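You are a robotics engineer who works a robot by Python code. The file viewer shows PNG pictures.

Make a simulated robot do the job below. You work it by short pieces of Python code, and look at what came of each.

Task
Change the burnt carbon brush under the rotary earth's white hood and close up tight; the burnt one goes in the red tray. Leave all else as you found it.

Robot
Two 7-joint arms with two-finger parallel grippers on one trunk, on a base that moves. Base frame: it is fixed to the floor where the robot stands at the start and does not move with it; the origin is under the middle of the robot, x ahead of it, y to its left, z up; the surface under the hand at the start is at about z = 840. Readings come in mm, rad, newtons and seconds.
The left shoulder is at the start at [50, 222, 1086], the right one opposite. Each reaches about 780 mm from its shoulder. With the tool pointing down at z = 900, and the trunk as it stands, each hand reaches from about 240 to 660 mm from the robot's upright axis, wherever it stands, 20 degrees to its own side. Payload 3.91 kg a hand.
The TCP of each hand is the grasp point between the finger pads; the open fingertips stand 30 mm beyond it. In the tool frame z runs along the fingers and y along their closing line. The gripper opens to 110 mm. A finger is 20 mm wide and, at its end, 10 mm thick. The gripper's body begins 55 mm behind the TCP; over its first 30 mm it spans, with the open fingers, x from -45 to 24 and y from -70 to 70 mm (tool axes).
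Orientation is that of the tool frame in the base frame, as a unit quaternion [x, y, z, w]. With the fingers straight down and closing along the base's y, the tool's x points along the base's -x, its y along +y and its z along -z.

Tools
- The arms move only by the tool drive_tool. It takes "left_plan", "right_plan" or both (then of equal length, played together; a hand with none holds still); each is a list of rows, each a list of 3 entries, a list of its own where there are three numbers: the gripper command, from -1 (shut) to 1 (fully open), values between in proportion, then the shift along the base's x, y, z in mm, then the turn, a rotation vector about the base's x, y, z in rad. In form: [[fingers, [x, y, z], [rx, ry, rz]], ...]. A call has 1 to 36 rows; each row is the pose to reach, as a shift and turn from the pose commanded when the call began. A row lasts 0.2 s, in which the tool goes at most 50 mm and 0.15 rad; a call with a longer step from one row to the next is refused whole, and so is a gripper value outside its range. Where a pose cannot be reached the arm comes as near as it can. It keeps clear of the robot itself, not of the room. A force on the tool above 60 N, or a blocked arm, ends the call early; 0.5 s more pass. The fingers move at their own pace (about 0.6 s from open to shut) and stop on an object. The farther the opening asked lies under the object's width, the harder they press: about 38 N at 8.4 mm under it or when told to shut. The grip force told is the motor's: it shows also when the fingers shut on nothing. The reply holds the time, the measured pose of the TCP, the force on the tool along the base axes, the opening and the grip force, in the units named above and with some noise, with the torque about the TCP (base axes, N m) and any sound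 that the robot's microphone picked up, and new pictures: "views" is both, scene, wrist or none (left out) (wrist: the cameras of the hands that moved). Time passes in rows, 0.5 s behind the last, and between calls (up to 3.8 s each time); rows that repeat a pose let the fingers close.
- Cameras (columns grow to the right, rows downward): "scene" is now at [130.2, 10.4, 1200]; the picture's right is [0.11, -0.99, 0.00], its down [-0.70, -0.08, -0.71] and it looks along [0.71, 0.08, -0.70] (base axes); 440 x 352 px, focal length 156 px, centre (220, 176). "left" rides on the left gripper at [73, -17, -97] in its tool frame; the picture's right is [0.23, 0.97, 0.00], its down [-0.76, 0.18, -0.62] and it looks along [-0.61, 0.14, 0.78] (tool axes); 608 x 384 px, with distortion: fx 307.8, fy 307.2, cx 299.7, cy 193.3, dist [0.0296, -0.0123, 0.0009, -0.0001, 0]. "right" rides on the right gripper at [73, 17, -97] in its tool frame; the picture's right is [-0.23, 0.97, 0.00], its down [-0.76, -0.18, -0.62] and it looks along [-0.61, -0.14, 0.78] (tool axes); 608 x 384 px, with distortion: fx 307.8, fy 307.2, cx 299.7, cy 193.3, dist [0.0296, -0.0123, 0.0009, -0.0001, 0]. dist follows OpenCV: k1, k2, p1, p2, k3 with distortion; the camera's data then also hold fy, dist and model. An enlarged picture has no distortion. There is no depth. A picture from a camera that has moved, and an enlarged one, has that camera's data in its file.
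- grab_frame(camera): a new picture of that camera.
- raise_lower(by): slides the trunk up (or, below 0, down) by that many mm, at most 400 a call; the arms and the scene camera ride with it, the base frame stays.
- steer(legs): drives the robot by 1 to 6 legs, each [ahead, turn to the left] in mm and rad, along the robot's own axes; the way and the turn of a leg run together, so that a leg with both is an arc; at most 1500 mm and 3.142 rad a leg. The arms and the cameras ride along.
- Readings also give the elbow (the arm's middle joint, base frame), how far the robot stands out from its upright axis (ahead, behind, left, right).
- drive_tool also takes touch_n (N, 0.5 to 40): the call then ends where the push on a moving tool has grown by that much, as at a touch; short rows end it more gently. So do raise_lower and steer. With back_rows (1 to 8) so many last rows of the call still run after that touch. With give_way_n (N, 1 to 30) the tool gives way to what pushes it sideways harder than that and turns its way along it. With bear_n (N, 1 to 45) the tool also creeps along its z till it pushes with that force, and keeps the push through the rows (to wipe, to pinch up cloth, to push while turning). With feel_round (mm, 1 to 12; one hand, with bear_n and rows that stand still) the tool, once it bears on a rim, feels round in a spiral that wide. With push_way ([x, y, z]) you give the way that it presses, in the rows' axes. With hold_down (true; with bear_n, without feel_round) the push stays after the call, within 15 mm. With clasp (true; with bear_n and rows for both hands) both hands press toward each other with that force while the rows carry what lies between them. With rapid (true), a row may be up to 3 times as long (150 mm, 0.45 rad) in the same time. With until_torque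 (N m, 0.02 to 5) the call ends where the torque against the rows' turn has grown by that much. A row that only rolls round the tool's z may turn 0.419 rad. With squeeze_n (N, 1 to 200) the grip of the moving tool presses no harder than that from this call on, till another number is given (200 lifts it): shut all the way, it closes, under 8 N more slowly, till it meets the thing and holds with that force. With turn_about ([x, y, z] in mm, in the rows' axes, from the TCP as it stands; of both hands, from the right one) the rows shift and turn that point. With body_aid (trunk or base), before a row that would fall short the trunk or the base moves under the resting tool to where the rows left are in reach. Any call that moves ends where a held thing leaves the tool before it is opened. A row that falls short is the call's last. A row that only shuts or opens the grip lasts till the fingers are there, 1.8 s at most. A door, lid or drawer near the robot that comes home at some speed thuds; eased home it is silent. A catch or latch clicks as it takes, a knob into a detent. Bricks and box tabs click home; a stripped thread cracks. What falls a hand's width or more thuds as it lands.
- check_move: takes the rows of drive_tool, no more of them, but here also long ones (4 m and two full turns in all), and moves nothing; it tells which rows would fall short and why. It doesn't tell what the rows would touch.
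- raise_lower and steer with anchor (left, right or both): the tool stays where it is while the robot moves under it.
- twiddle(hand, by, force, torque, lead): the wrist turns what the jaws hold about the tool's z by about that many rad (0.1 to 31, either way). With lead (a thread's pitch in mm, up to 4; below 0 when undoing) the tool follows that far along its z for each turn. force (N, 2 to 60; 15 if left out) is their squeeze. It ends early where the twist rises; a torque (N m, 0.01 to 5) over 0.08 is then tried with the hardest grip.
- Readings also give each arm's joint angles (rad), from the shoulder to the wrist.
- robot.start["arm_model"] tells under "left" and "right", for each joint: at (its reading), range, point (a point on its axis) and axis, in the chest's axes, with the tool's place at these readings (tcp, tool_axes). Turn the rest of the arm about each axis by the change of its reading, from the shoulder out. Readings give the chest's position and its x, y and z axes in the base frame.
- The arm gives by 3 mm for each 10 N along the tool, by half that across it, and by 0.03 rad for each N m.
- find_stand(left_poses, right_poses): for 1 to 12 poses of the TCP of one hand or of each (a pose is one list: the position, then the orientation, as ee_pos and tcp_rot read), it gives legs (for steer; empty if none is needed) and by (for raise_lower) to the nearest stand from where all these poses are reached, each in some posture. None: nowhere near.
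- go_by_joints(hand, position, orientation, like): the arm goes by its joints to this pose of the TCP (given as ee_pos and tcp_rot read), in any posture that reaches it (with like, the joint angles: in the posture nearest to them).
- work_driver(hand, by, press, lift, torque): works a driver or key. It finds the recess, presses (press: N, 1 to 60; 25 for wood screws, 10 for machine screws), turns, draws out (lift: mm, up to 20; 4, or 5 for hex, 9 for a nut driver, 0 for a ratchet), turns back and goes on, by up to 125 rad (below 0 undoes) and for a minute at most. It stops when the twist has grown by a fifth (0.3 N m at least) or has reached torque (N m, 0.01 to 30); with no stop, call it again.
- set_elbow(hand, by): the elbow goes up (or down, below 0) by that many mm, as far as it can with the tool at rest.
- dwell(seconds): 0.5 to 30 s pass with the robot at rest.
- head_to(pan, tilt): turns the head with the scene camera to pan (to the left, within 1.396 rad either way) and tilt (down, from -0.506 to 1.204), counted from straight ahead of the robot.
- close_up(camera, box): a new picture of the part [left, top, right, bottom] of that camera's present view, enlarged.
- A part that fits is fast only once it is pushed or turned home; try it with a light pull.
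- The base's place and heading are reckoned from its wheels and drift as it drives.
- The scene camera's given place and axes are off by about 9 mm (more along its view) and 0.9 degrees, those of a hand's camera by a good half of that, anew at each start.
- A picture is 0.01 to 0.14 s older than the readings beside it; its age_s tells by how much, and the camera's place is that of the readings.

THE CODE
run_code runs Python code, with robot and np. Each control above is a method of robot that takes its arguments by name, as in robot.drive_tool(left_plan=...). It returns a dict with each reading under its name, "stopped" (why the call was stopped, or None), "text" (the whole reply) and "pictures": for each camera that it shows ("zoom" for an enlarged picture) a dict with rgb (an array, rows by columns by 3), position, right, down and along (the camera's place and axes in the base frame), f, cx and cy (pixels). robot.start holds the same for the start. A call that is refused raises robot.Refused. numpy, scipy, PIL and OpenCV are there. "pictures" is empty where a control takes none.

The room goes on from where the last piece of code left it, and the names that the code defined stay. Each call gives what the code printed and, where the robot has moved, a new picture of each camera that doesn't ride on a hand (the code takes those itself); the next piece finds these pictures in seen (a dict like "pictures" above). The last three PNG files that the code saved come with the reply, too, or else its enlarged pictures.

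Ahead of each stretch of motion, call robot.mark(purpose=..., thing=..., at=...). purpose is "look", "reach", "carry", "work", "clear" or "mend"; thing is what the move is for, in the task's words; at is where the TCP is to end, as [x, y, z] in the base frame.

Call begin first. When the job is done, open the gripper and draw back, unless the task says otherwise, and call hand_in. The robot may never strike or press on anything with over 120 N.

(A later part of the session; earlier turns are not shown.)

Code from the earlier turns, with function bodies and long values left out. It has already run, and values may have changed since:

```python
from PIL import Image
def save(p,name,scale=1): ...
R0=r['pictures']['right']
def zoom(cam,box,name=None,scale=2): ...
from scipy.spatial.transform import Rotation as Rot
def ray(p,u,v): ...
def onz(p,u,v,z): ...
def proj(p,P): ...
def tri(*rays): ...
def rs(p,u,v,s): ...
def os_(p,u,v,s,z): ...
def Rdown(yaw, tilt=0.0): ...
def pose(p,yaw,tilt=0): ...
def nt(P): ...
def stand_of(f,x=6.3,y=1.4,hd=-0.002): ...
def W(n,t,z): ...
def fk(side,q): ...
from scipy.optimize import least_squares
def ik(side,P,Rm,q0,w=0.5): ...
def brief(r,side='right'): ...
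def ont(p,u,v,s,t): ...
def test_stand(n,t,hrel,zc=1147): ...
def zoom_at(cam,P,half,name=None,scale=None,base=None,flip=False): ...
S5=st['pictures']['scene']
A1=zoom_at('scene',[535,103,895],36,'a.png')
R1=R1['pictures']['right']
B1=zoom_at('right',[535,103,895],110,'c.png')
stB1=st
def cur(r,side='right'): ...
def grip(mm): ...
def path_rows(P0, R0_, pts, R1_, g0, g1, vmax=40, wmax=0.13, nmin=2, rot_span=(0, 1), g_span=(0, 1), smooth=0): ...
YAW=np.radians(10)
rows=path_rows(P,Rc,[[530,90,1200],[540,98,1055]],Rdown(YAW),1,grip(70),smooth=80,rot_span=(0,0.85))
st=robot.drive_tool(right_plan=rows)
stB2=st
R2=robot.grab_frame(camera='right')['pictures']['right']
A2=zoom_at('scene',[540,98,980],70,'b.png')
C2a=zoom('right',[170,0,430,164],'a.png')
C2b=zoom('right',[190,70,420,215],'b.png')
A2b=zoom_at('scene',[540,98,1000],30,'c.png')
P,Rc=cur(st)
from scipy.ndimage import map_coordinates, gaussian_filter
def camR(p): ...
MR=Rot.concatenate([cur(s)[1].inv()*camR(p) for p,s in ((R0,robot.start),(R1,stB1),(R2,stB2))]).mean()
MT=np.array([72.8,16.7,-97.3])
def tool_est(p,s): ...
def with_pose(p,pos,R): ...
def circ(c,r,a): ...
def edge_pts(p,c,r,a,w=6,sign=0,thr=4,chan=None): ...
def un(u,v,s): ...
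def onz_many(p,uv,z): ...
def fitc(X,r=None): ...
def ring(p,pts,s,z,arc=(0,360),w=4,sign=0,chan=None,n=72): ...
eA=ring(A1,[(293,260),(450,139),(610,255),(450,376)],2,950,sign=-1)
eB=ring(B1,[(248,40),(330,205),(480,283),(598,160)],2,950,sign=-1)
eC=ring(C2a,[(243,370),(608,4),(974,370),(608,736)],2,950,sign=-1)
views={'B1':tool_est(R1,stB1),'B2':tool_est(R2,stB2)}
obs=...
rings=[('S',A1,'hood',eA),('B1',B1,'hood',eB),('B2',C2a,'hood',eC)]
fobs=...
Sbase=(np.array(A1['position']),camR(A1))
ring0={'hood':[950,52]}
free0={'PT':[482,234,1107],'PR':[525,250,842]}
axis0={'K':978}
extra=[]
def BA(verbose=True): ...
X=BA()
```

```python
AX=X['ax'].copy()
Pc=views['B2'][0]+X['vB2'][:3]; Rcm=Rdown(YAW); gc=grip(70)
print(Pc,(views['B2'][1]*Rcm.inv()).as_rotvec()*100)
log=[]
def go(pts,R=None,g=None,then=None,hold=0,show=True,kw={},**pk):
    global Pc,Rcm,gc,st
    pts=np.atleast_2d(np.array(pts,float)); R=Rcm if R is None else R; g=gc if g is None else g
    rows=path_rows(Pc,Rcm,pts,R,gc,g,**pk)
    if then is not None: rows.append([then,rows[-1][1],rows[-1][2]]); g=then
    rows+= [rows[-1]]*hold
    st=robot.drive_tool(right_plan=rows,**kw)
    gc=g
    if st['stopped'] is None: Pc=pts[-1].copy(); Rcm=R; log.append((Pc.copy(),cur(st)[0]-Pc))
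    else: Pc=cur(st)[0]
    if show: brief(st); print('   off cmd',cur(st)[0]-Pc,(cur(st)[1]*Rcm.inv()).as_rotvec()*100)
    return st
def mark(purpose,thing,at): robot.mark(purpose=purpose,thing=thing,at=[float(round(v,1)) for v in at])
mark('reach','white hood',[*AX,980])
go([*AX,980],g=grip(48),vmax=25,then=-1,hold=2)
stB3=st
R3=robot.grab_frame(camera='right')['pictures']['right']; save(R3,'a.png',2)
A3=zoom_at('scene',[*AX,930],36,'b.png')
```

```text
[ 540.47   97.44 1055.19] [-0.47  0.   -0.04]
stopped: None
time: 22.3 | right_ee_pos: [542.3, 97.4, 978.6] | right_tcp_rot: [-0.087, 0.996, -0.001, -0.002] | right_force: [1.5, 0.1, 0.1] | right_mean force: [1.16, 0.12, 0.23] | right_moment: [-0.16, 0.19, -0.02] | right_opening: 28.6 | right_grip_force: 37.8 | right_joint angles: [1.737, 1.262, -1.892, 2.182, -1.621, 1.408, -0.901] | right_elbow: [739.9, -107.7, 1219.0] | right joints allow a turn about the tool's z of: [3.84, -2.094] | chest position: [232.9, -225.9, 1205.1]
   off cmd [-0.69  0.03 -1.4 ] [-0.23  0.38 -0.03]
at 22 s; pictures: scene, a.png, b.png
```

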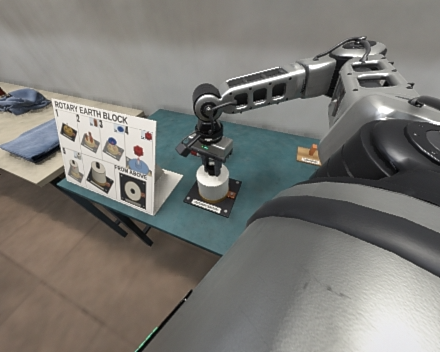

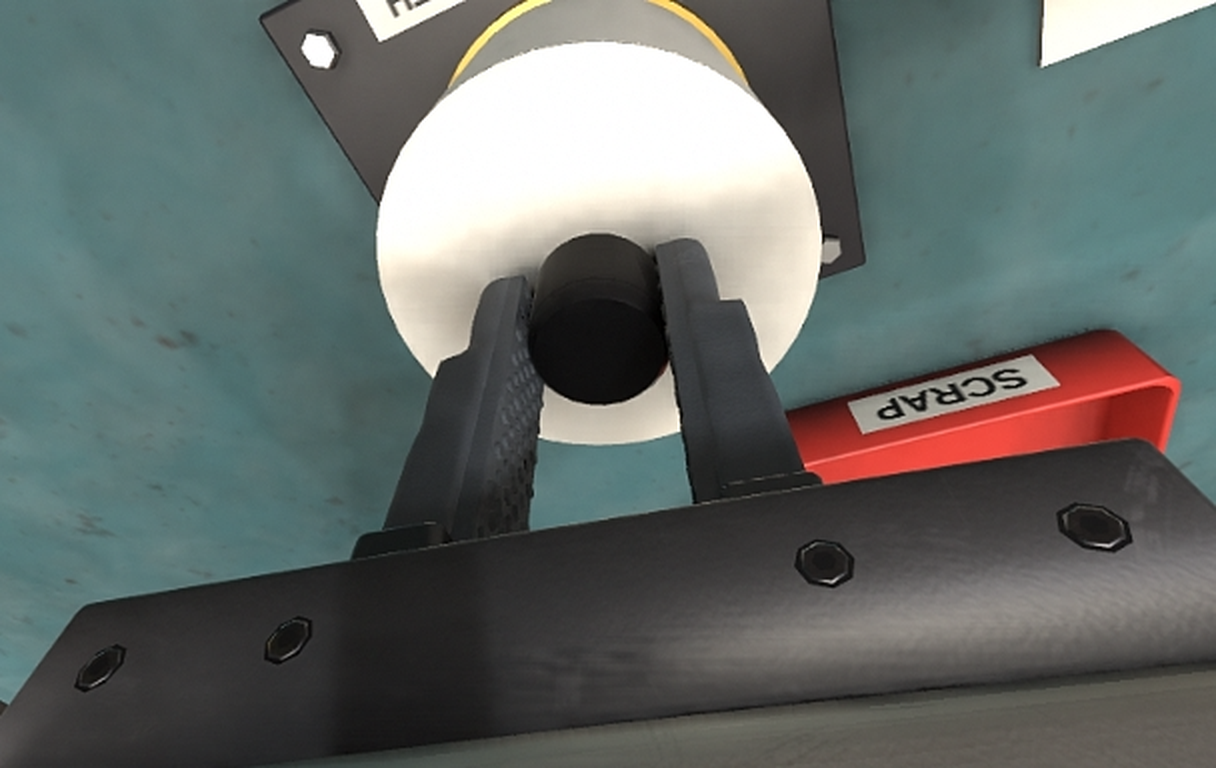

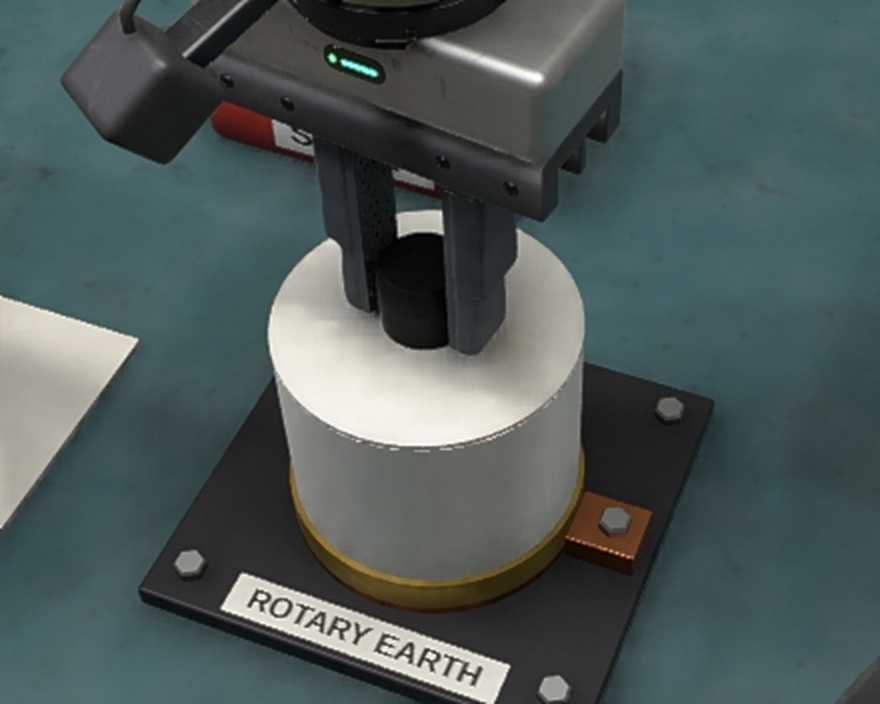

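```python
C3=zoom('right',[120,0,480,227])
HOOD_GRIP=Pc.copy()
for nm,p in dict(hood=W(775,-160,840),disc=W(675,-240,840),nut=W(580,-230,840)).items(): print(nm,p,proj(S5,p))
mark('carry','white hood',W(775,-160,952))
go([*AX,994],vmax=5,kw=dict(touch_n=22))
A=zoom_at('scene',[*AX,920],36,'a.png')
```

```text
hood [783.96 107.88 840.  ] [[248.22 157.69]]
disc [716.4   -0.91 840.  ] [[261.87 178.25]]
nut [623.51 -23.2  840.  ] [[254.3  196.19]]
stopped: None
time: 23.5 | right_ee_pos: [543.4, 97.6, 994.1] | right_tcp_rot: [-0.086, 0.996, 0.002, 0.002] | right_force: [-0.5, 0.2, -1.2] | right_moment: [0.02, 0.02, 0.0] | right_opening: 28.6 | right_grip_force: 38.2 | right_joint angles: [1.763, 1.269, -1.866, 2.192, -1.595, 1.447, -0.899] | right_elbow: [741.5, -108.9, 1219.2] | right joints allow a turn about the tool's z of: [3.84, -2.094] | chest position: [232.8, -225.9, 1205.1] | heard: pop
   off cmd [0.41 0.23 0.1 ] [ 0.43 -0.36 -0.23]
at 24 s; pictures: scene, a.png
```

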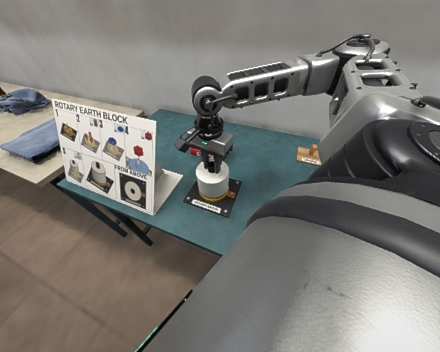

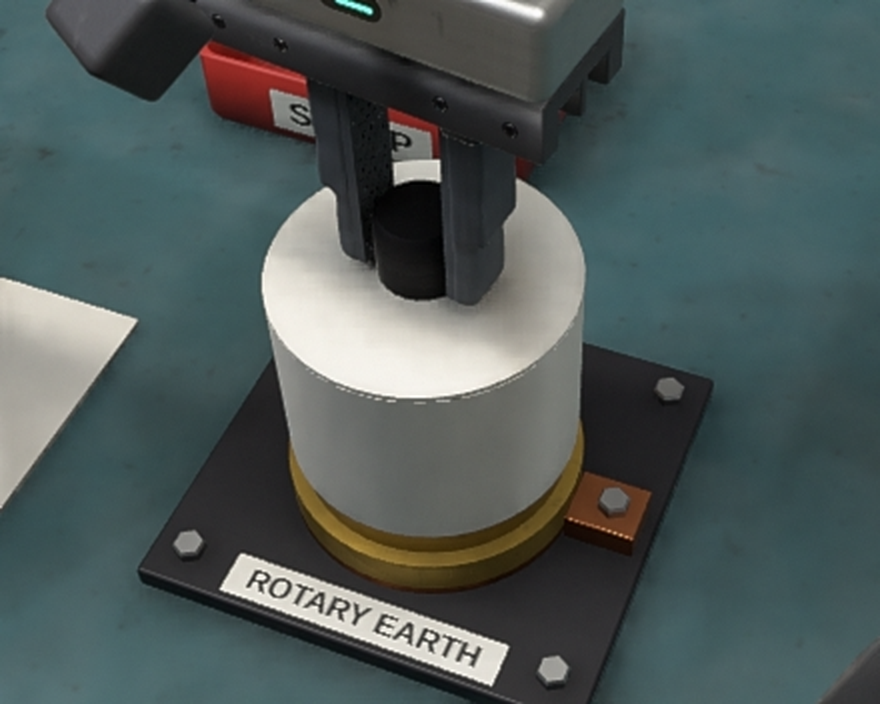

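```python
def fixS(p): return with_pose(p,Sbase[0]+X['s'][:3],Rot.from_rotvec(X['s'][3:]/100)*Sbase[1])
def fixH(p,T):
    return with_pose(p,T[0]+T[1].apply(MT+X['m'][:3]),T[1]*Rot.from_rotvec(X['m'][3:]/100)*MR)
def Tview(k): return views[k][0]+X['v'+k][:3],Rot.from_rotvec(X['v'+k][3:]/100)*views[k][1]
def oncyl(p,u,v,s,c,r):
    o,d=rs(p,u,v,s); a=d[:2]@d[:2]; b=2*d[:2]@(o[:2]-c); cc=(o[:2]-c)@(o[:2]-c)-r*r
    return o+d*(-b-np.sqrt(b*b-4*a*cc))/(2*a)
views['B3']=tool_est(R3,stB3)
obs+=[('B3',R3,'NR',un(317,50,2)),('B3',R3,'PR',un(1041,67,2))]
q=fixH(C3,views['B3']); e=edge_pts(q,[*AX,945.6],51.9,np.radians(np.arange(0,360,5)),5,-1); c,res=fitc(onz_many(q,e,945.6)); print(c); rings.append(('B3',C3,'hood',e[np.abs(res)<0.3]))
obs=[o for o in obs if not (o[0]=='B1' and o[2]=='K')]
X=BA(False)
zb=oncyl(fixS(A1),468,509,2,X['ax'],X['rhood'][1])[2]; print('hood bottom',zb)
HOODP=W(775,-160,0); zset=980-(zb-840); print(zset)
mark('carry','white hood',[*HOODP[:2],zset])
go([[*AX,1095],[*HOODP[:2],1070],[*HOODP[:2],zset+9]],smooth=[35,90],vmax=40)
go([*HOODP[:2],zset-6],vmax=3,kw=dict(touch_n=3))
A4=zoom_at('scene',[*AX,895],30,'a.png'); A=zoom_at('scene',Pc,50,'b.png')
```

```text
[542.44  97.13  51.6 ]
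m [-1.67  0.35  1.16 -0.26  0.14  0.75] +- [0.45 0.38 0.87 0.17 0.2  0.26]
s [ 2.98 -6.6   3.89  0.79  1.24 -0.73] +- [1.51 1.58 1.7  0.26 0.24 0.38]
ax [542.98  97.38] +- [0.54 0.43]
pl [854.91  65.02  69.94   0.31] +- [1.38 0.3  0.33 0.  ]
f [ 9.62  0.83 29.99] +- [0.14 0.22 0.68]
rhood [945.21  51.96] +- [1.05 0.18]
pPT [ 487.79  237.25 1103.06] +- [1.2  1.35 1.71]
pPR [525.82 249.54 841.44] +- [1.02 1.31 2.34]
aK [971.88] +- [1.12]
hood bottom 868.7983546810667
951.2016453189333
stopped: None
time: 26.5 | right_ee_pos: [784.5, 106.1, 959.1] | right_tcp_rot: [-0.087, 0.996, 0.0, -0.001] | right_force: [-0.4, 0.1, -1.3] | right_moment: [0.03, 0.0, -0.01] | right_opening: 28.6 | right_grip_force: 38.2 | right_joint angles: [1.676, 1.499, -1.864, 1.541, -1.557, 1.382, -1.778] | right_elbow: [753.4, -173.3, 1202.4] | right joints allow a turn about the tool's z of: [4.712, -1.222] | chest position: [232.8, -225.9, 1204.6]
   off cmd [ 0.54 -1.78 -1.1 ] [-0.02  0.2  -0.03]
stopped: stopped in row 6 (right hand): the force on the tool changed by as much as was asked; the commanded pose now lies on the row's line, as far along as the tool got
time: 28.3 | right_ee_pos: [784.1, 108.2, 951.8] | right_tcp_rot: [-0.087, 0.996, -0.001, -0.001] | right_force: [0.0, 0.5, 0.1] | right_moment: [-0.06, 0.02, 0.03] | right_opening: 28.6 | right_grip_force: 37.9 | right_joint angles: [1.655, 1.492, -1.869, 1.532, -1.553, 1.356, -1.78] | right_elbow: [755.3, -171.7, 1204.1] | right joints allow a turn about the tool's z of: [4.712, -1.222] | chest position: [232.7, -226.0, 1204.5] | stopped in row 6 (right hand): the force on the tool changed by as much as was asked; the commanded pose now lies on the row's line, as far along as the tool got
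   off cmd [0. 0. 0.] [-0.22  0.18 -0.03]
at 28 s; pictures: scene, a.png, b.png
```

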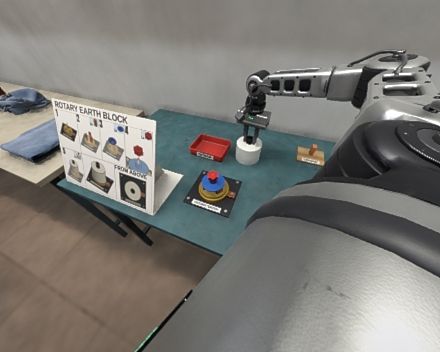

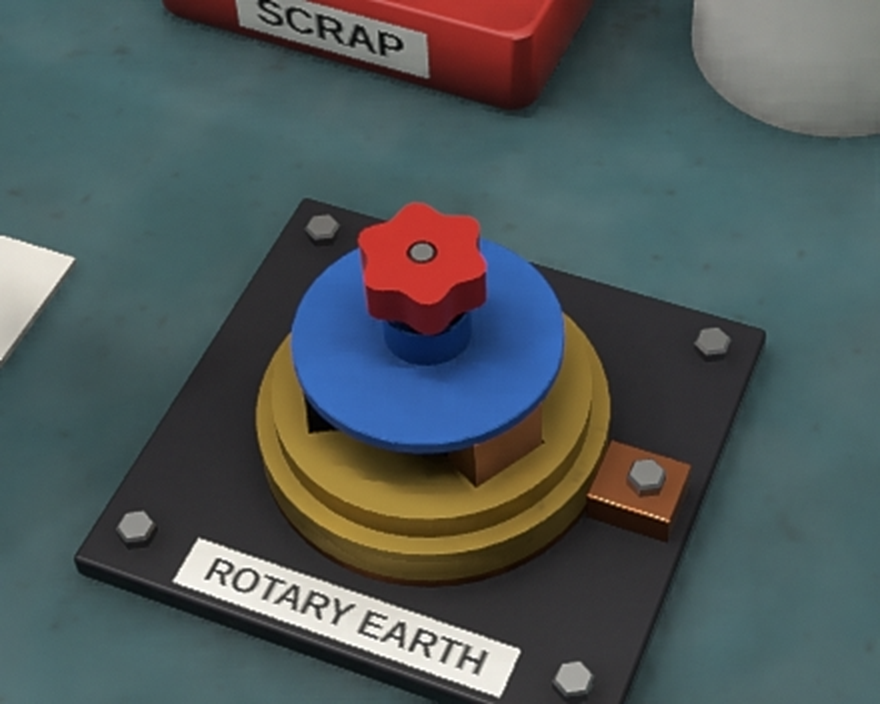

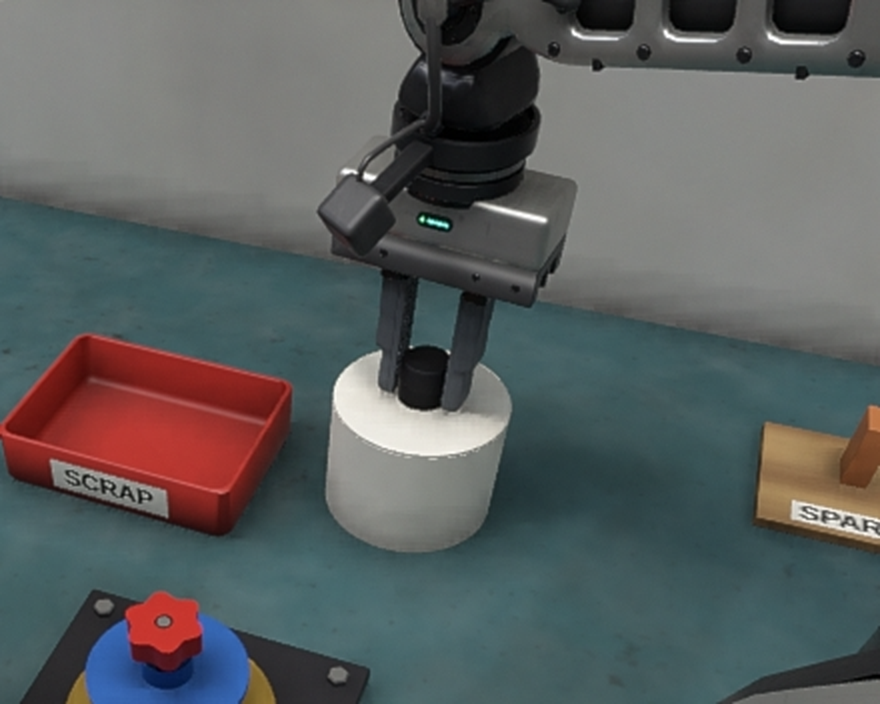

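```python
Pc=np.array([HOODP[0],HOODP[1],951.5]); HOOD_SET=Pc.copy()
def onaxis(p,u,v,s,c):
    o,d=rs(p,u,v,s); t=(np.array(c[:2])-o[:2])@d[:2]/(d[:2]@d[:2]); return o+t*d
Af=fixS(A4); AX=X['ax'].copy()
top=onaxis(Af,422,252,2,AX); print('nut top',top)
for u,v in [(413,202),(476,217),(487,268),(431,304),(367,287),(358,237)]:
    Q=os_(Af,u,v,2,top[2])[:2]-AX; print(np.hypot(*Q).round(1),np.degrees(np.arctan2(Q[1],Q[0])).round(1))
def ring_z(p,pts,s,c=None):
    c=AX if c is None else c
    f=lambda x: np.array([np.hypot(*(os_(p,u,v,s,x[0])[:2]-c))-x[1] for u,v in pts])
    r=least_squares(f,[900,30]); return r.x,r.fun
print('disc top',ring_z(Af,[(292,335),(564,335),(430,443),(500,247),(340,257)],2))
print('block top',ring_z(Af,[(272,400),(591,395),(435,519),(330,490),(540,487)],2))
print('hub base',ring_z(Af,[(385,333),(471,333),(428,364)],2))
print('nut bottom',oncyl(Af,431,334,2,AX,19.5))
Image.fromarray(A4['rgb'][85:255,130:300]).resize((1020,1020),Image.BICUBIC).save('a.png')
```

```text
nut top [543.1   97.26 938.21]
19.2 48.5
19.8 -9.5
19.2 -68.9
19.0 -130.8
19.1 170.5
18.8 111.5
disc top (array([902.96,  39.63]), array([-0.15,  0.19, -0.04, -0.54,  0.53]))
block top (array([877.49,  48.13]), array([-0.09,  0.14, -0.21, -1.04,  1.2 ]))
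hub base (array([903.82,  12.53]), array([-0.23,  0.28, -0.05]))
nut bottom [529.77  83.04 925.99]
at 28 s; pictures: a.png
```

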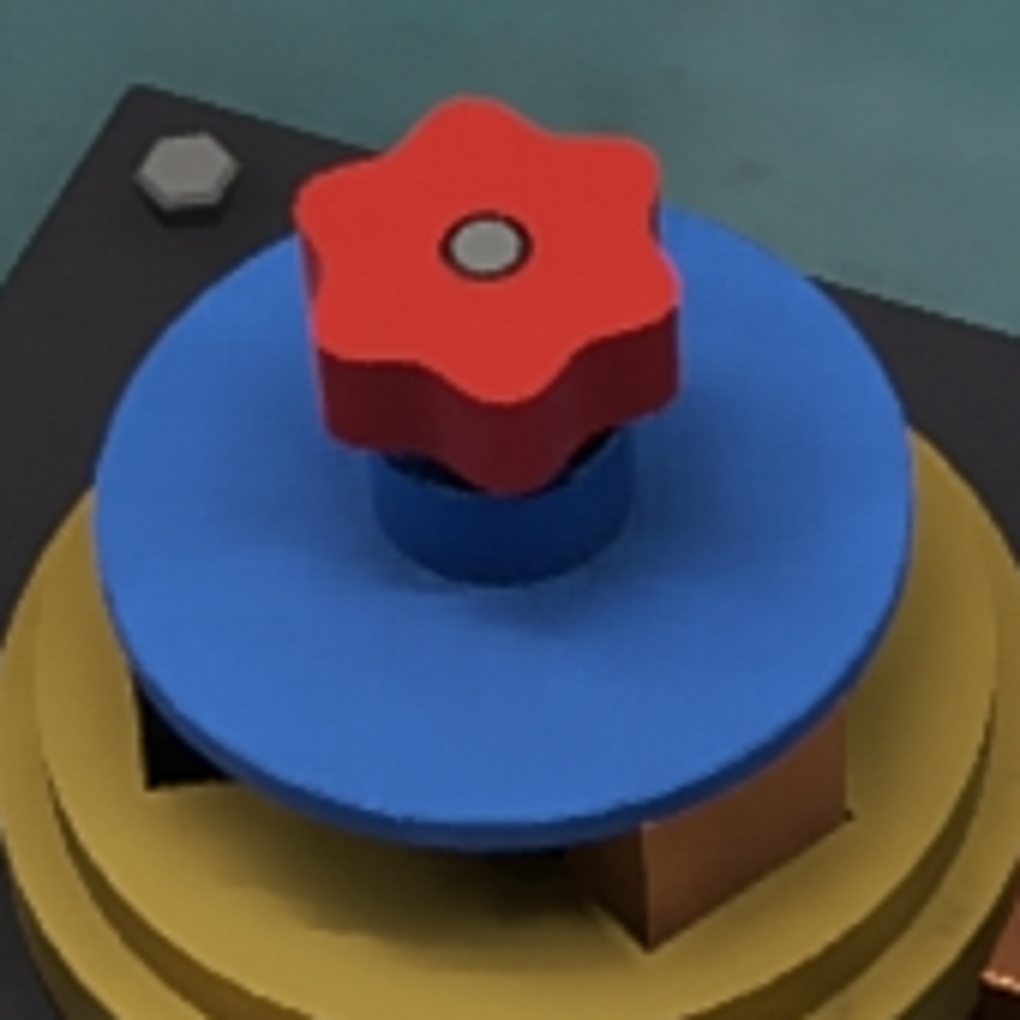

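```python
def leave(g_open,pts,R=None,g=None,then=None,hold=0,kw={},**pk):
    # open in place, then flow on
    global Pc,Rcm,gc,st
    pts=np.atleast_2d(np.array(pts,float)); R=Rcm if R is None else R; g=g_open if g is None else g
    rows=[[g_open,[0,0,0],[0,0,0]]]+path_rows(Pc,Rcm,pts,R,g_open,g,**pk)
    st=robot.drive_tool(right_plan=rows,**kw); gc=g
    if st['stopped'] is None: Pc=pts[-1].copy(); Rcm=R; log.append((Pc.copy(),cur(st)[0]-Pc))
    else: Pc=cur(st)[0]
    brief(st); print('   off cmd',cur(st)[0]-Pc,(cur(st)[1]*Rcm.inv()).as_rotvec()*100)
def fingers(g,hold=0,**kw):
    global gc,st
    st=robot.drive_tool(right_plan=[[g,[0,0,0],[0,0,0]]]*(1+hold),**kw); gc=g; brief(st)
mark('clear','white hood',Pc+[0,0,50])
fingers(grip(54))
mark('reach','red star nut',[*AX,953])
go([[*HOODP[:2],1012],[*AX,1012],[*AX,953]],R=Rdown(np.radians(-10)),smooth=[30,36],vmax=36,rot_span=(0.12,0.8))
stB4=st
R4=robot.grab_frame(camera='right')['pictures']['right']
C4=zoom('right',[120,0,480,227],'a.png')
A=zoom_at('scene',[*AX,925],30,'b.png')
```

```text
stopped: None
time: 28.8 | right_ee_pos: [784.1, 108.2, 951.7] | right_tcp_rot: [-0.087, 0.996, -0.001, -0.001] | right_force: [0.1, 0.6, -1.5] | right_mean force: [-0.16, 0.12, 0.14] | right_moment: [0.0, 0.02, 0.02] | right_opening: 53.6 | right_grip_force: 0.0 | right_joint angles: [1.655, 1.492, -1.869, 1.532, -1.553, 1.356, -1.782] | right_elbow: [755.3, -171.7, 1204.1] | right joints allow a turn about the tool's z of: [4.712, -1.222] | chest position: [232.7, -226.0, 1204.5]
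stopped: None
time: 31.6 | right_ee_pos: [541.9, 96.9, 953.3] | right_tcp_rot: [0.087, 0.996, -0.002, 0.0] | right_force: [-0.2, -0.2, -0.6] | right_moment: [0.03, -0.01, -0.02] | right_opening: 53.6 | right_grip_force: 0.1 | right_joint angles: [1.623, 1.25, -1.861, 2.166, -1.691, 1.365, -0.546] | right_elbow: [743.2, -103.0, 1204.6] | right joints allow a turn about the tool's z of: [3.491, -2.443] | chest position: [231.1, -227.5, 1205.5]
   off cmd [-1.08 -0.48  0.3 ] [-0.4   0.03  0.03]
at 32 s; pictures: scene, a.png, b.png
```

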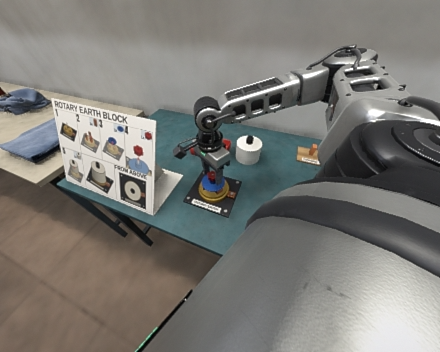

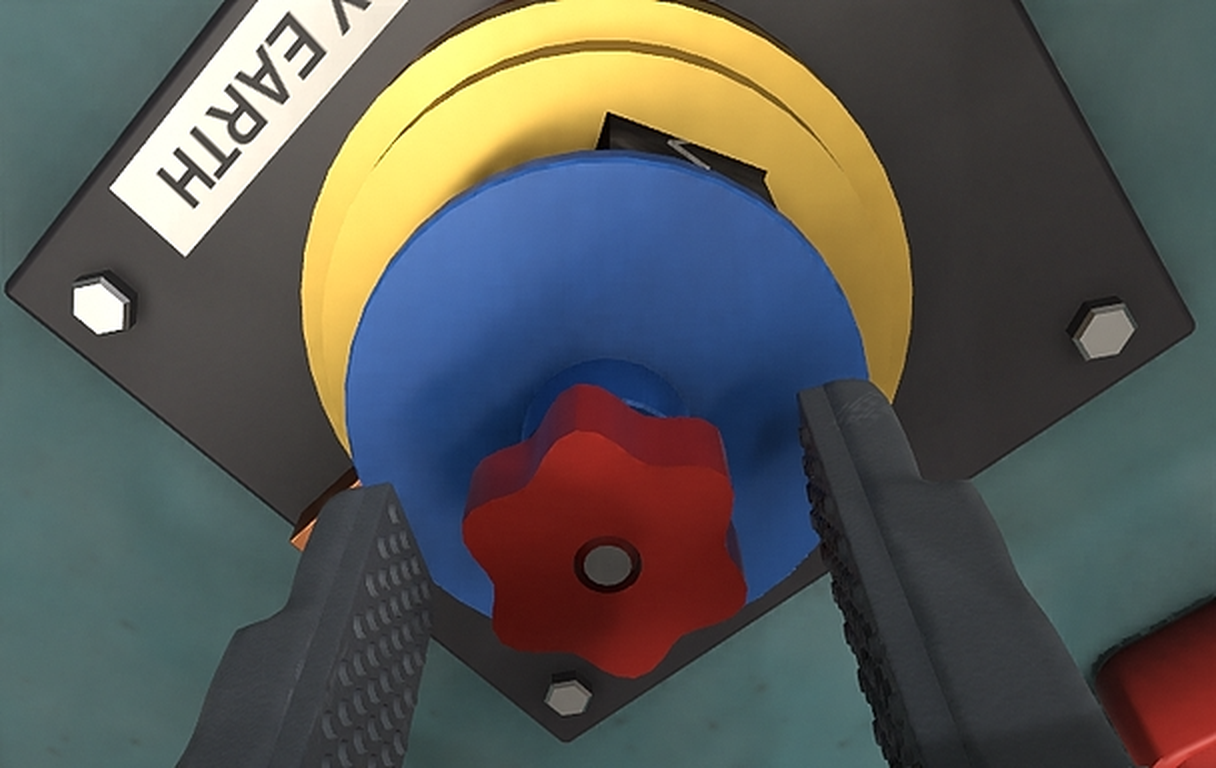

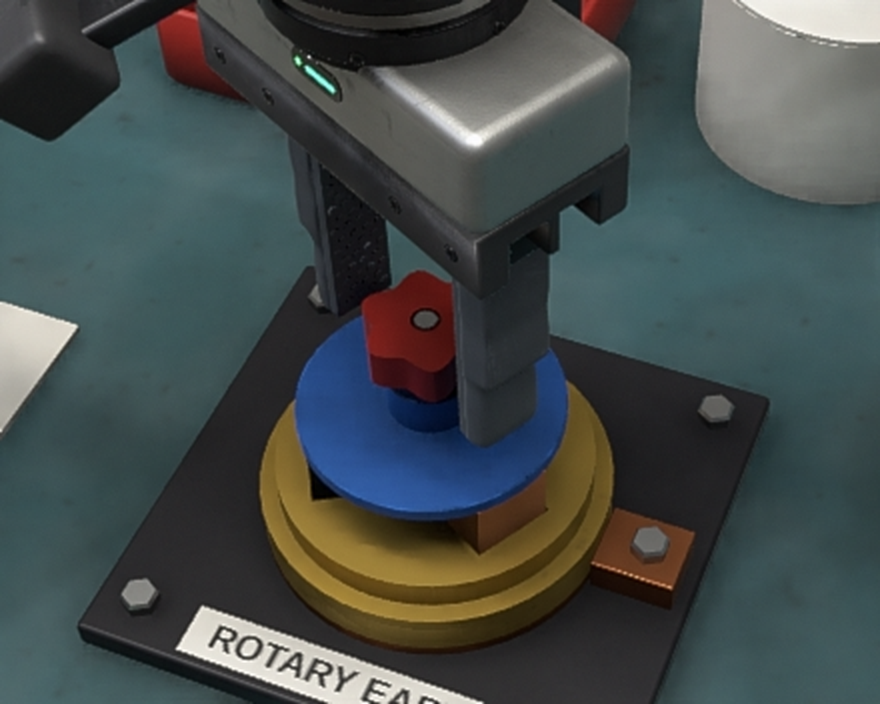

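```python
views['B4']=tool_est(R4,stB4)
obs+=[('B4',C4,'NR',un(101,305,2)),('B4',C4,'FL',un(1104,333,2)),('B4',C4,'FR',un(568,698,2)),('B4',C4,'N',un(607,565,2)),('S',A4,'N',un(422,252,2)),('S',A4,'FL',un(322,227,2))]
axis0['N']=938
ring0['disc']=[903,39.6]
for v,p,q in (('B4',C4,fixH(C4,views['B4'])),('S',A4,fixS(A4))):
    pass
X=BA(True)
T=Tview('B4'); print('nut in tool',T[1].inv().apply(np.r_[X['ax'],X['aN']]-T[0]),T[0])
q=fixH(C4,T)
print('disc top',ring_z(q,[(346,410),(862,360),(607,163),(420,232),(790,228),(470,598),(770,590)],2,X['ax']))
print('stud dia',np.linalg.norm(os_(q,583,565,2,938)-os_(q,632,565,2,938)),'hole',np.linalg.norm(os_(q,574,565,2,938)-os_(q,641,565,2,938)))
```

```text
Traceback (most recent call last):
  File "code28", line 8, in <module>
    X=BA(True)
  File "code22", line 86, in BA
    s=least_squares(res,x0,loss='soft_l1',f_scale=2); X=un_(s.x); sd=un_(np.sqrt(np.diag(np.linalg.inv(s.jac.T@s.jac))))
                                                                                         ~~~~~~~~~~~~~^^^^^^^^^^^^^^^
numpy.linalg.LinAlgError: Singular matrix
at 32 s; pictures: none, as the robot has not moved
```

```python
del ring0['disc']
X=BA(True)
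T=Tview('B4'); print('nut in tool',T[1].inv().apply(np.r_[X['ax'],X['aN']]-T[0]),T[0])
q=fixH(C4,T)
print('disc top',ring_z(q,[(346,410),(862,360),(607,163),(420,232),(790,228),(470,598),(770,590)],2,X['ax']))
print('stud dia',np.linalg.norm(os_(q,583,565,2,938)-os_(q,632,565,2,938)),'hole',np.linalg.norm(os_(q,574,565,2,938)-os_(q,641,565,2,938)))
```

```text
B1 NL [0.   0.07]; B1 FL [0.09 0.46]; B1 PT [ 0.03 -0.01]; B1 PR [ 0.03 -0.08]; B2 NR [ 0.02 -0.15]; B2 FL [-0.08 -0.07]; B2 K [0.01 0.17]; B2 PR [-0.04  0.07]; S NL [0.15 0.09]; S NR [-0.19  0.09]; S FR [-0.09  0.16]; S K [-0.06  0.4 ]; S PR [-0.11  0.01]; S PT [ 0.07 -0.09]; B3 NR [0.36 0.12]; B3 PR [0.02 0.03]; B4 NR [-0.06  0.17]; B4 FL [0.12 0.01]; B4 FR [ 0.02 -0.14]; B4 N [ 0.01 -0.06]; S N [-0.17 -0.14]; S FL [-0.06 -0.32]; B2 f [0.05 0.01]; B2 f [-0.16 -0.05]; B2 f [ 0.02 -0.09]; B1 f [ 0.06 -0.03]; B1 f [ 0.19 -0.2 ]; B1 f [-0.3 -0.1]; B1 f [0.14 0.87]; S f [-0.    0.04]; S f [ 0.05 -0.03]; S f [ 0.16 -0.33]; S hood 0.0 0.1; B1 hood 0.02 0.08; B2 hood 0.0 0.05; B3 hood -0.02 0.05; 
m [-1.64  0.32  1.06 -0.28  0.17  0.74] +- [0.44 0.35 0.85 0.15 0.19 0.26]
s [ 2.77 -6.92  3.78  0.86  1.23 -0.77] +- [1.39 1.42 1.62 0.23 0.22 0.35]
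ax [542.91  97.22] +- [0.48 0.37]
pl [854.75  65.01  69.92   0.31] +- [1.21 0.27 0.29 0.  ]
f [ 9.63  0.86 29.99] +- [0.14 0.21 0.68]
vB1 [ 0.22 -0.25  0.03 -0.04 -0.08 -0.01] +- [0.53 0.54 0.56 0.17 0.16 0.17]
vB2 [-0.39 -0.09 -0.36 -0.01  0.09 -0.1 ] +- [0.39 0.37 0.4  0.15 0.17 0.17]
vB3 [ 0.1   0.07  0.22  0.07 -0.08  0.01] +- [0.38 0.36 0.42 0.17 0.18 0.17]
vB4 [0.03 0.34 0.06 0.02 0.   0.08] +- [0.4  0.39 0.47 0.17 0.18 0.17]
rhood [945.24  51.96] +- [0.97 0.17]
pPT [ 487.77  237.13 1103.1 ] +- [1.19 1.33 1.7 ]
pPR [525.68 249.25 841.79] +- [0.97 1.24 2.22]
aK [971.92] +- [1.06]
aN [938.48] +- [1.05]
nut in tool [-1.02 -0.02 15.29] [541.92  97.47 953.76]
disc top (array([902.83,  39.53]), array([ 0.27, -0.11, -0.36,  0.14,  0.17, -0.84,  0.73]))
stud dia 6.278011710358693 hole 8.584220095024632
at 32 s; pictures: none, as the robot has not moved
```

```python
mark('work','red star nut',[*AX,956])
st=robot.drive_tool(right_plan=[[grip(44),[0.7,-0.1,0],[0,0,0]]]); Pc=Pc+[0.7,-0.1,0]
st=robot.twiddle(hand='right',by=-12.57,force=25,lead=-1.25); brief(st)
stB5=st
R5=robot.grab_frame(camera='right')['pictures']['right']
C5=zoom('right',[120,0,480,227],'a.png')
A5=zoom_at('scene',[*AX,925],30,'b.png')
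```

```text
stopped: None
time: 61.8 | right_ee_pos: [543.4, 98.2, 956.1] | right_tcp_rot: [0.081, 0.997, -0.004, 0.004] | right_force: [-0.2, -0.3, 0.4] | right_mean force: [-0.34, -0.08, -1.53] | right_moment: [-0.01, 0.03, -0.02] | right_opening: 49.8 | right_grip_force: 0.1 | right_joint angles: [0.922, 1.218, -1.049, 2.161, -1.796, 1.618, -0.6] | right_elbow: [737.8, -113.9, 1139.1] | chest position: [231.1, -227.6, 1205.6] | fingers rolled: -12.566 | strokes: 6
at 62 s; pictures: scene, a.png, b.png
```

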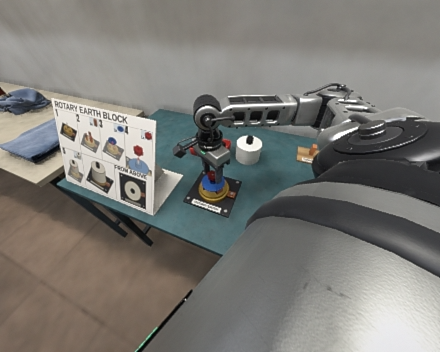

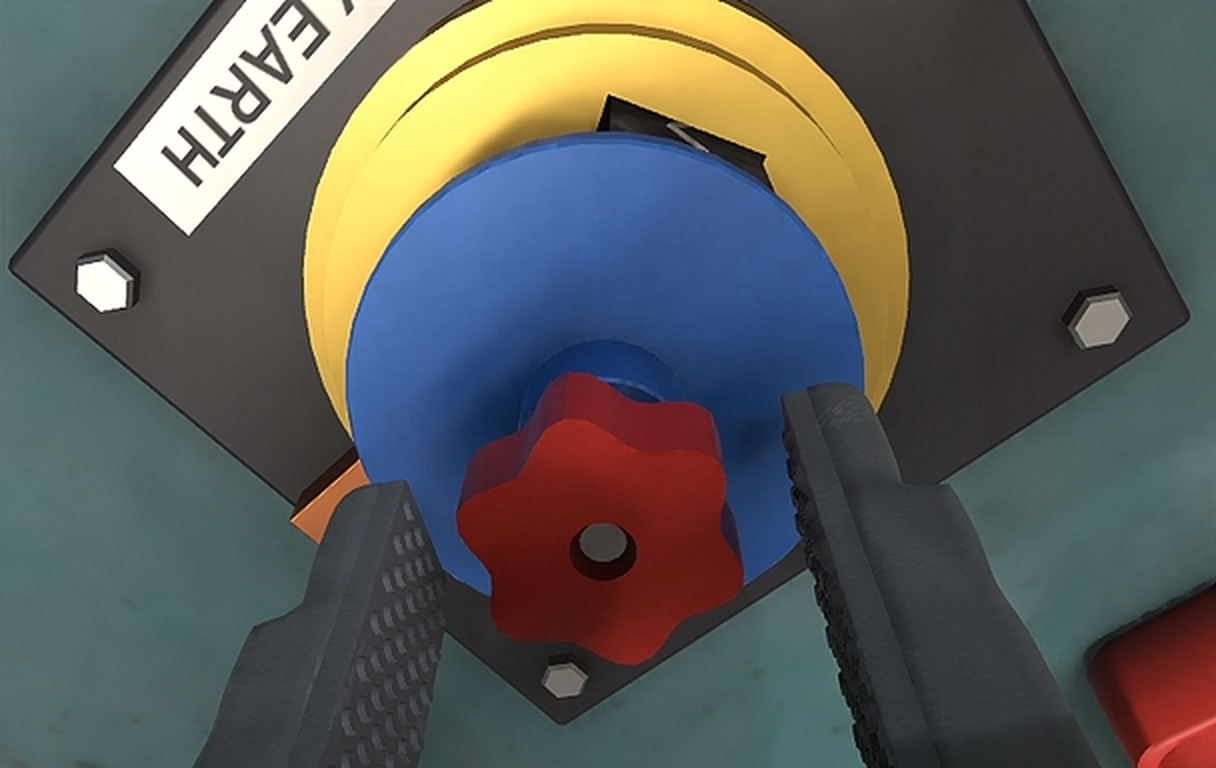

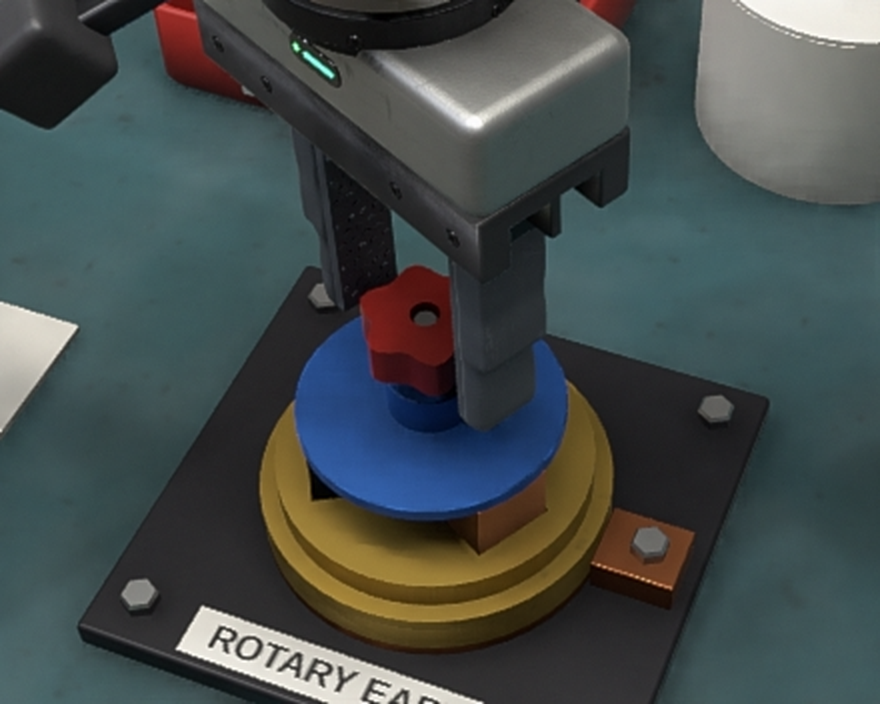

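```python
print(onaxis(fixS(A5),425,313.5,2,AX))
mark('work','red star nut',[*AX,962])
st=robot.twiddle(hand='right',by=-29.32,force=20,lead=-1.25); brief(st)
stB6=st
R6=robot.grab_frame(camera='right')['pictures']['right']
C6=zoom('right',[120,0,480,227],'a.png')
A6=zoom_at('scene',[*AX,925],30,'b.png')
```

```text
[543.12  97.24 940.77]
stopped: it has come off its thread and is still held
time: 94.2 | right_ee_pos: [541.6, 96.4, 964.1] | right_tcp_rot: [0.775, -0.632, 0.006, 0.001] | right_force: [0.3, -0.4, -0.5] | right_moment: [0.0, -0.04, -0.05] | right_opening: 31.6 | right_grip_force: 17.8 | right_joint angles: [0.843, 1.199, -0.93, 2.171, -1.798, 1.677, -2.538] | right_elbow: [733.3, -111.6, 1133.6] | chest position: [231.2, -227.5, 1205.5] | fingers rolled: -14.486 | strokes: 6 | stopped: it has come off its thread and is still held
at 94 s; pictures: scene, a.png, b.png
```

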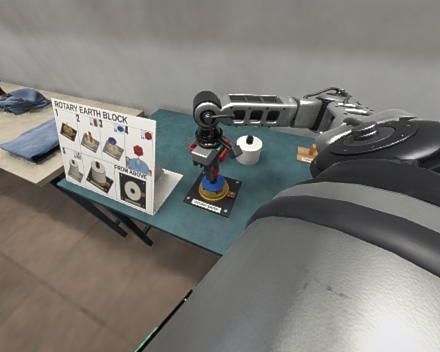

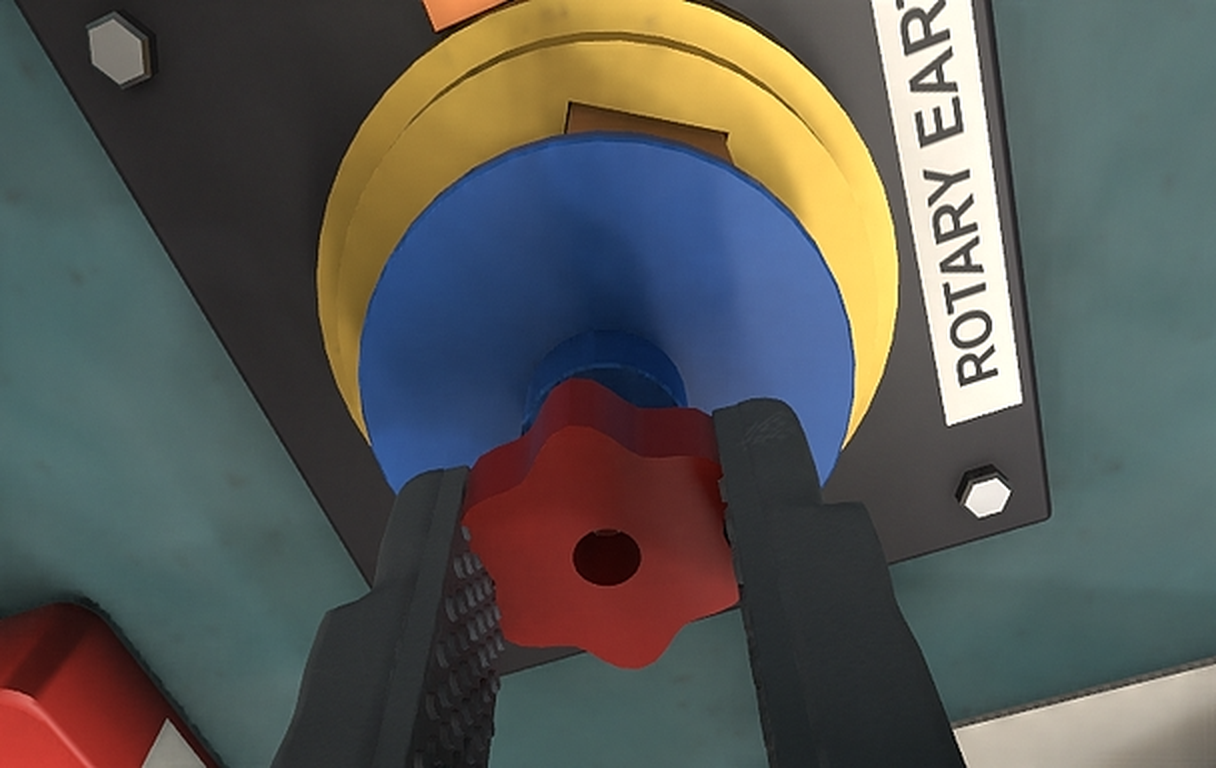

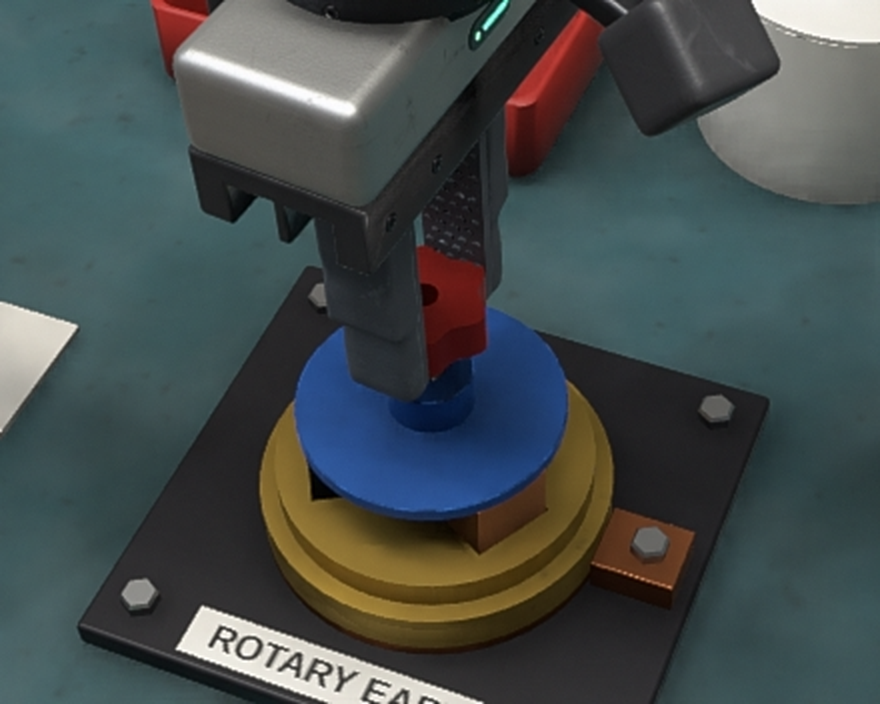

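```python
views['B5']=tool_est(R5,stB5); views['B6']=tool_est(R6,stB6)
obs+=[('B5',C5,'NR',un(104,283,2)),('B5',C5,'FL',un(1099,321,2)),('B5',C5,'FR',un(564,681,2)),('B6',C6,'FR',un(118,49,2)),('B6',C6,'NL',un(986,497,2))]
ring0['disc']=[903,39.6]
for v,p,q in (('B4',C4,fixH(C4,views['B4'])),('B5',C5,fixH(C5,views['B5'])),('B6',C6,fixH(C6,views['B6'])),('S',A4,fixS(A4))):
    a0=np.arctan2(*(AX-q['position'][:2])[::-1])
    e=edge_pts(q,[*AX,903],39.7,a0+np.radians(np.r_[np.arange(60,112,3),-np.arange(60,112,3)]),7,chan=[0.5,0,-0.5],thr=10)
    d=np.hypot(*(onz_many(q,e,903)[:,:2]-AX).T); print(v,len(e),d.mean(),d.std())
    c,res=fitc(onz_many(q,e,903)); rings.append((v,p,'disc',e[np.abs(res)<0.3]))
X=BA(False); AX=X['ax'].copy()
for k in ('B3','B4','B5','B6'): print(k,Tview(k)[0],Tview(k)[1].apply([0,0,100]))
T=Tview('B6'); print('nut top in tool',T[1].inv().apply(onaxis(fixH(C6,T),607,557,2,AX)-T[0]))
def yaw_of(R): v=R.apply([-1,0,0]); return np.arctan2(v[1],v[0])
Pc=np.array([543.3,97.3,T[0][2]]); Rcm=Rdown(yaw_of(T[1])); gc=-1; print(np.degrees(yaw_of(T[1])))
NUTP=W(578,-232,0)[:2]
mark('carry','red star nut',[*NUTP,877])
go([[*Pc[:2],1005],[*NUTP,985],[*NUTP,886]],R=Rdown(np.radians(50)),smooth=[18,60],vmax=28,rot_span=(0.15,0.85),kw=dict(squeeze_n=20))
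stB7=st
A7=zoom_at('scene',[*NUTP,865],29,'a.png'); A8=zoom_at('scene',[*AX,905],29,'b.png')
R7=robot.grab_frame(camera='right')['pictures']['right']; C7=zoom('right',[120,0,480,227],'c.png',1.5)
```

```text
B4 17 40.19107034854234 0.4445182393217514
B5 20 39.777265089792344 0.1190988998151656
B6 29 39.84158954711462 0.38225625496421467
S 36 39.90728221962794 0.17171497060871327
m [-1.81  0.35  1.14 -0.26  0.22  0.77] +- [0.41 0.32 0.83 0.14 0.18 0.25]
s [ 2.6  -6.85  4.25  0.77  1.26 -0.84] +- [1.34 1.37 1.58 0.21 0.21 0.33]
ax [543.15  97.15] +- [0.35 0.29]
pl [854.12  65.07  70.03   0.31] +- [1.06 0.24 0.26 0.  ]
f [ 9.61  0.83 29.99] +- [0.14 0.2  0.68]
rhood [944.86  52.02] +- [0.88 0.15]
rdisc [902.44  39.98] +- [0.98 0.16]
pPT [ 487.86  237.15 1103.02] +- [1.17 1.31 1.69]
pPR [525.92 249.34 841.25] +- [0.89 1.2  2.13]
aK [971.6] +- [1.]
aN [938.06] +- [0.96]
B3 [542.82  97.16 979.5 ] [  -0.3    -0.18 -100.  ]
B4 [542.04  97.49 953.52] [  -0.08   -0.34 -100.  ]
B5 [543.3   97.52 956.85] [  0.55  -1.03 -99.99]
B6 [542.84  96.53 964.68] [  0.84  -0.96 -99.99]
nut top in tool [-0.82  0.03 16.69]
101.68339039089263
stopped: None
time: 97.2 | right_ee_pos: [620.4, -27.3, 884.2] | right_tcp_rot: [-0.422, 0.906, -0.003, -0.006] | right_force: [1.1, -0.2, -0.3] | right_moment: [0.0, 0.0, -0.02] | right_opening: 31.6 | right_grip_force: 18.3 | right_joint angles: [0.557, 1.74, -1.213, 2.323, -1.925, 1.012, -1.803] | right_elbow: [749.3, -227.8, 1235.5] | right joints allow a turn about the tool's z of: [4.712, -1.222] | chest position: [231.2, -227.5, 1205.5]
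   off cmd [-1.89 -1.55 -1.8 ] [-1.05  0.83 -0.09]
at 97 s; pictures: scene, a.png, b.png, c.png
```

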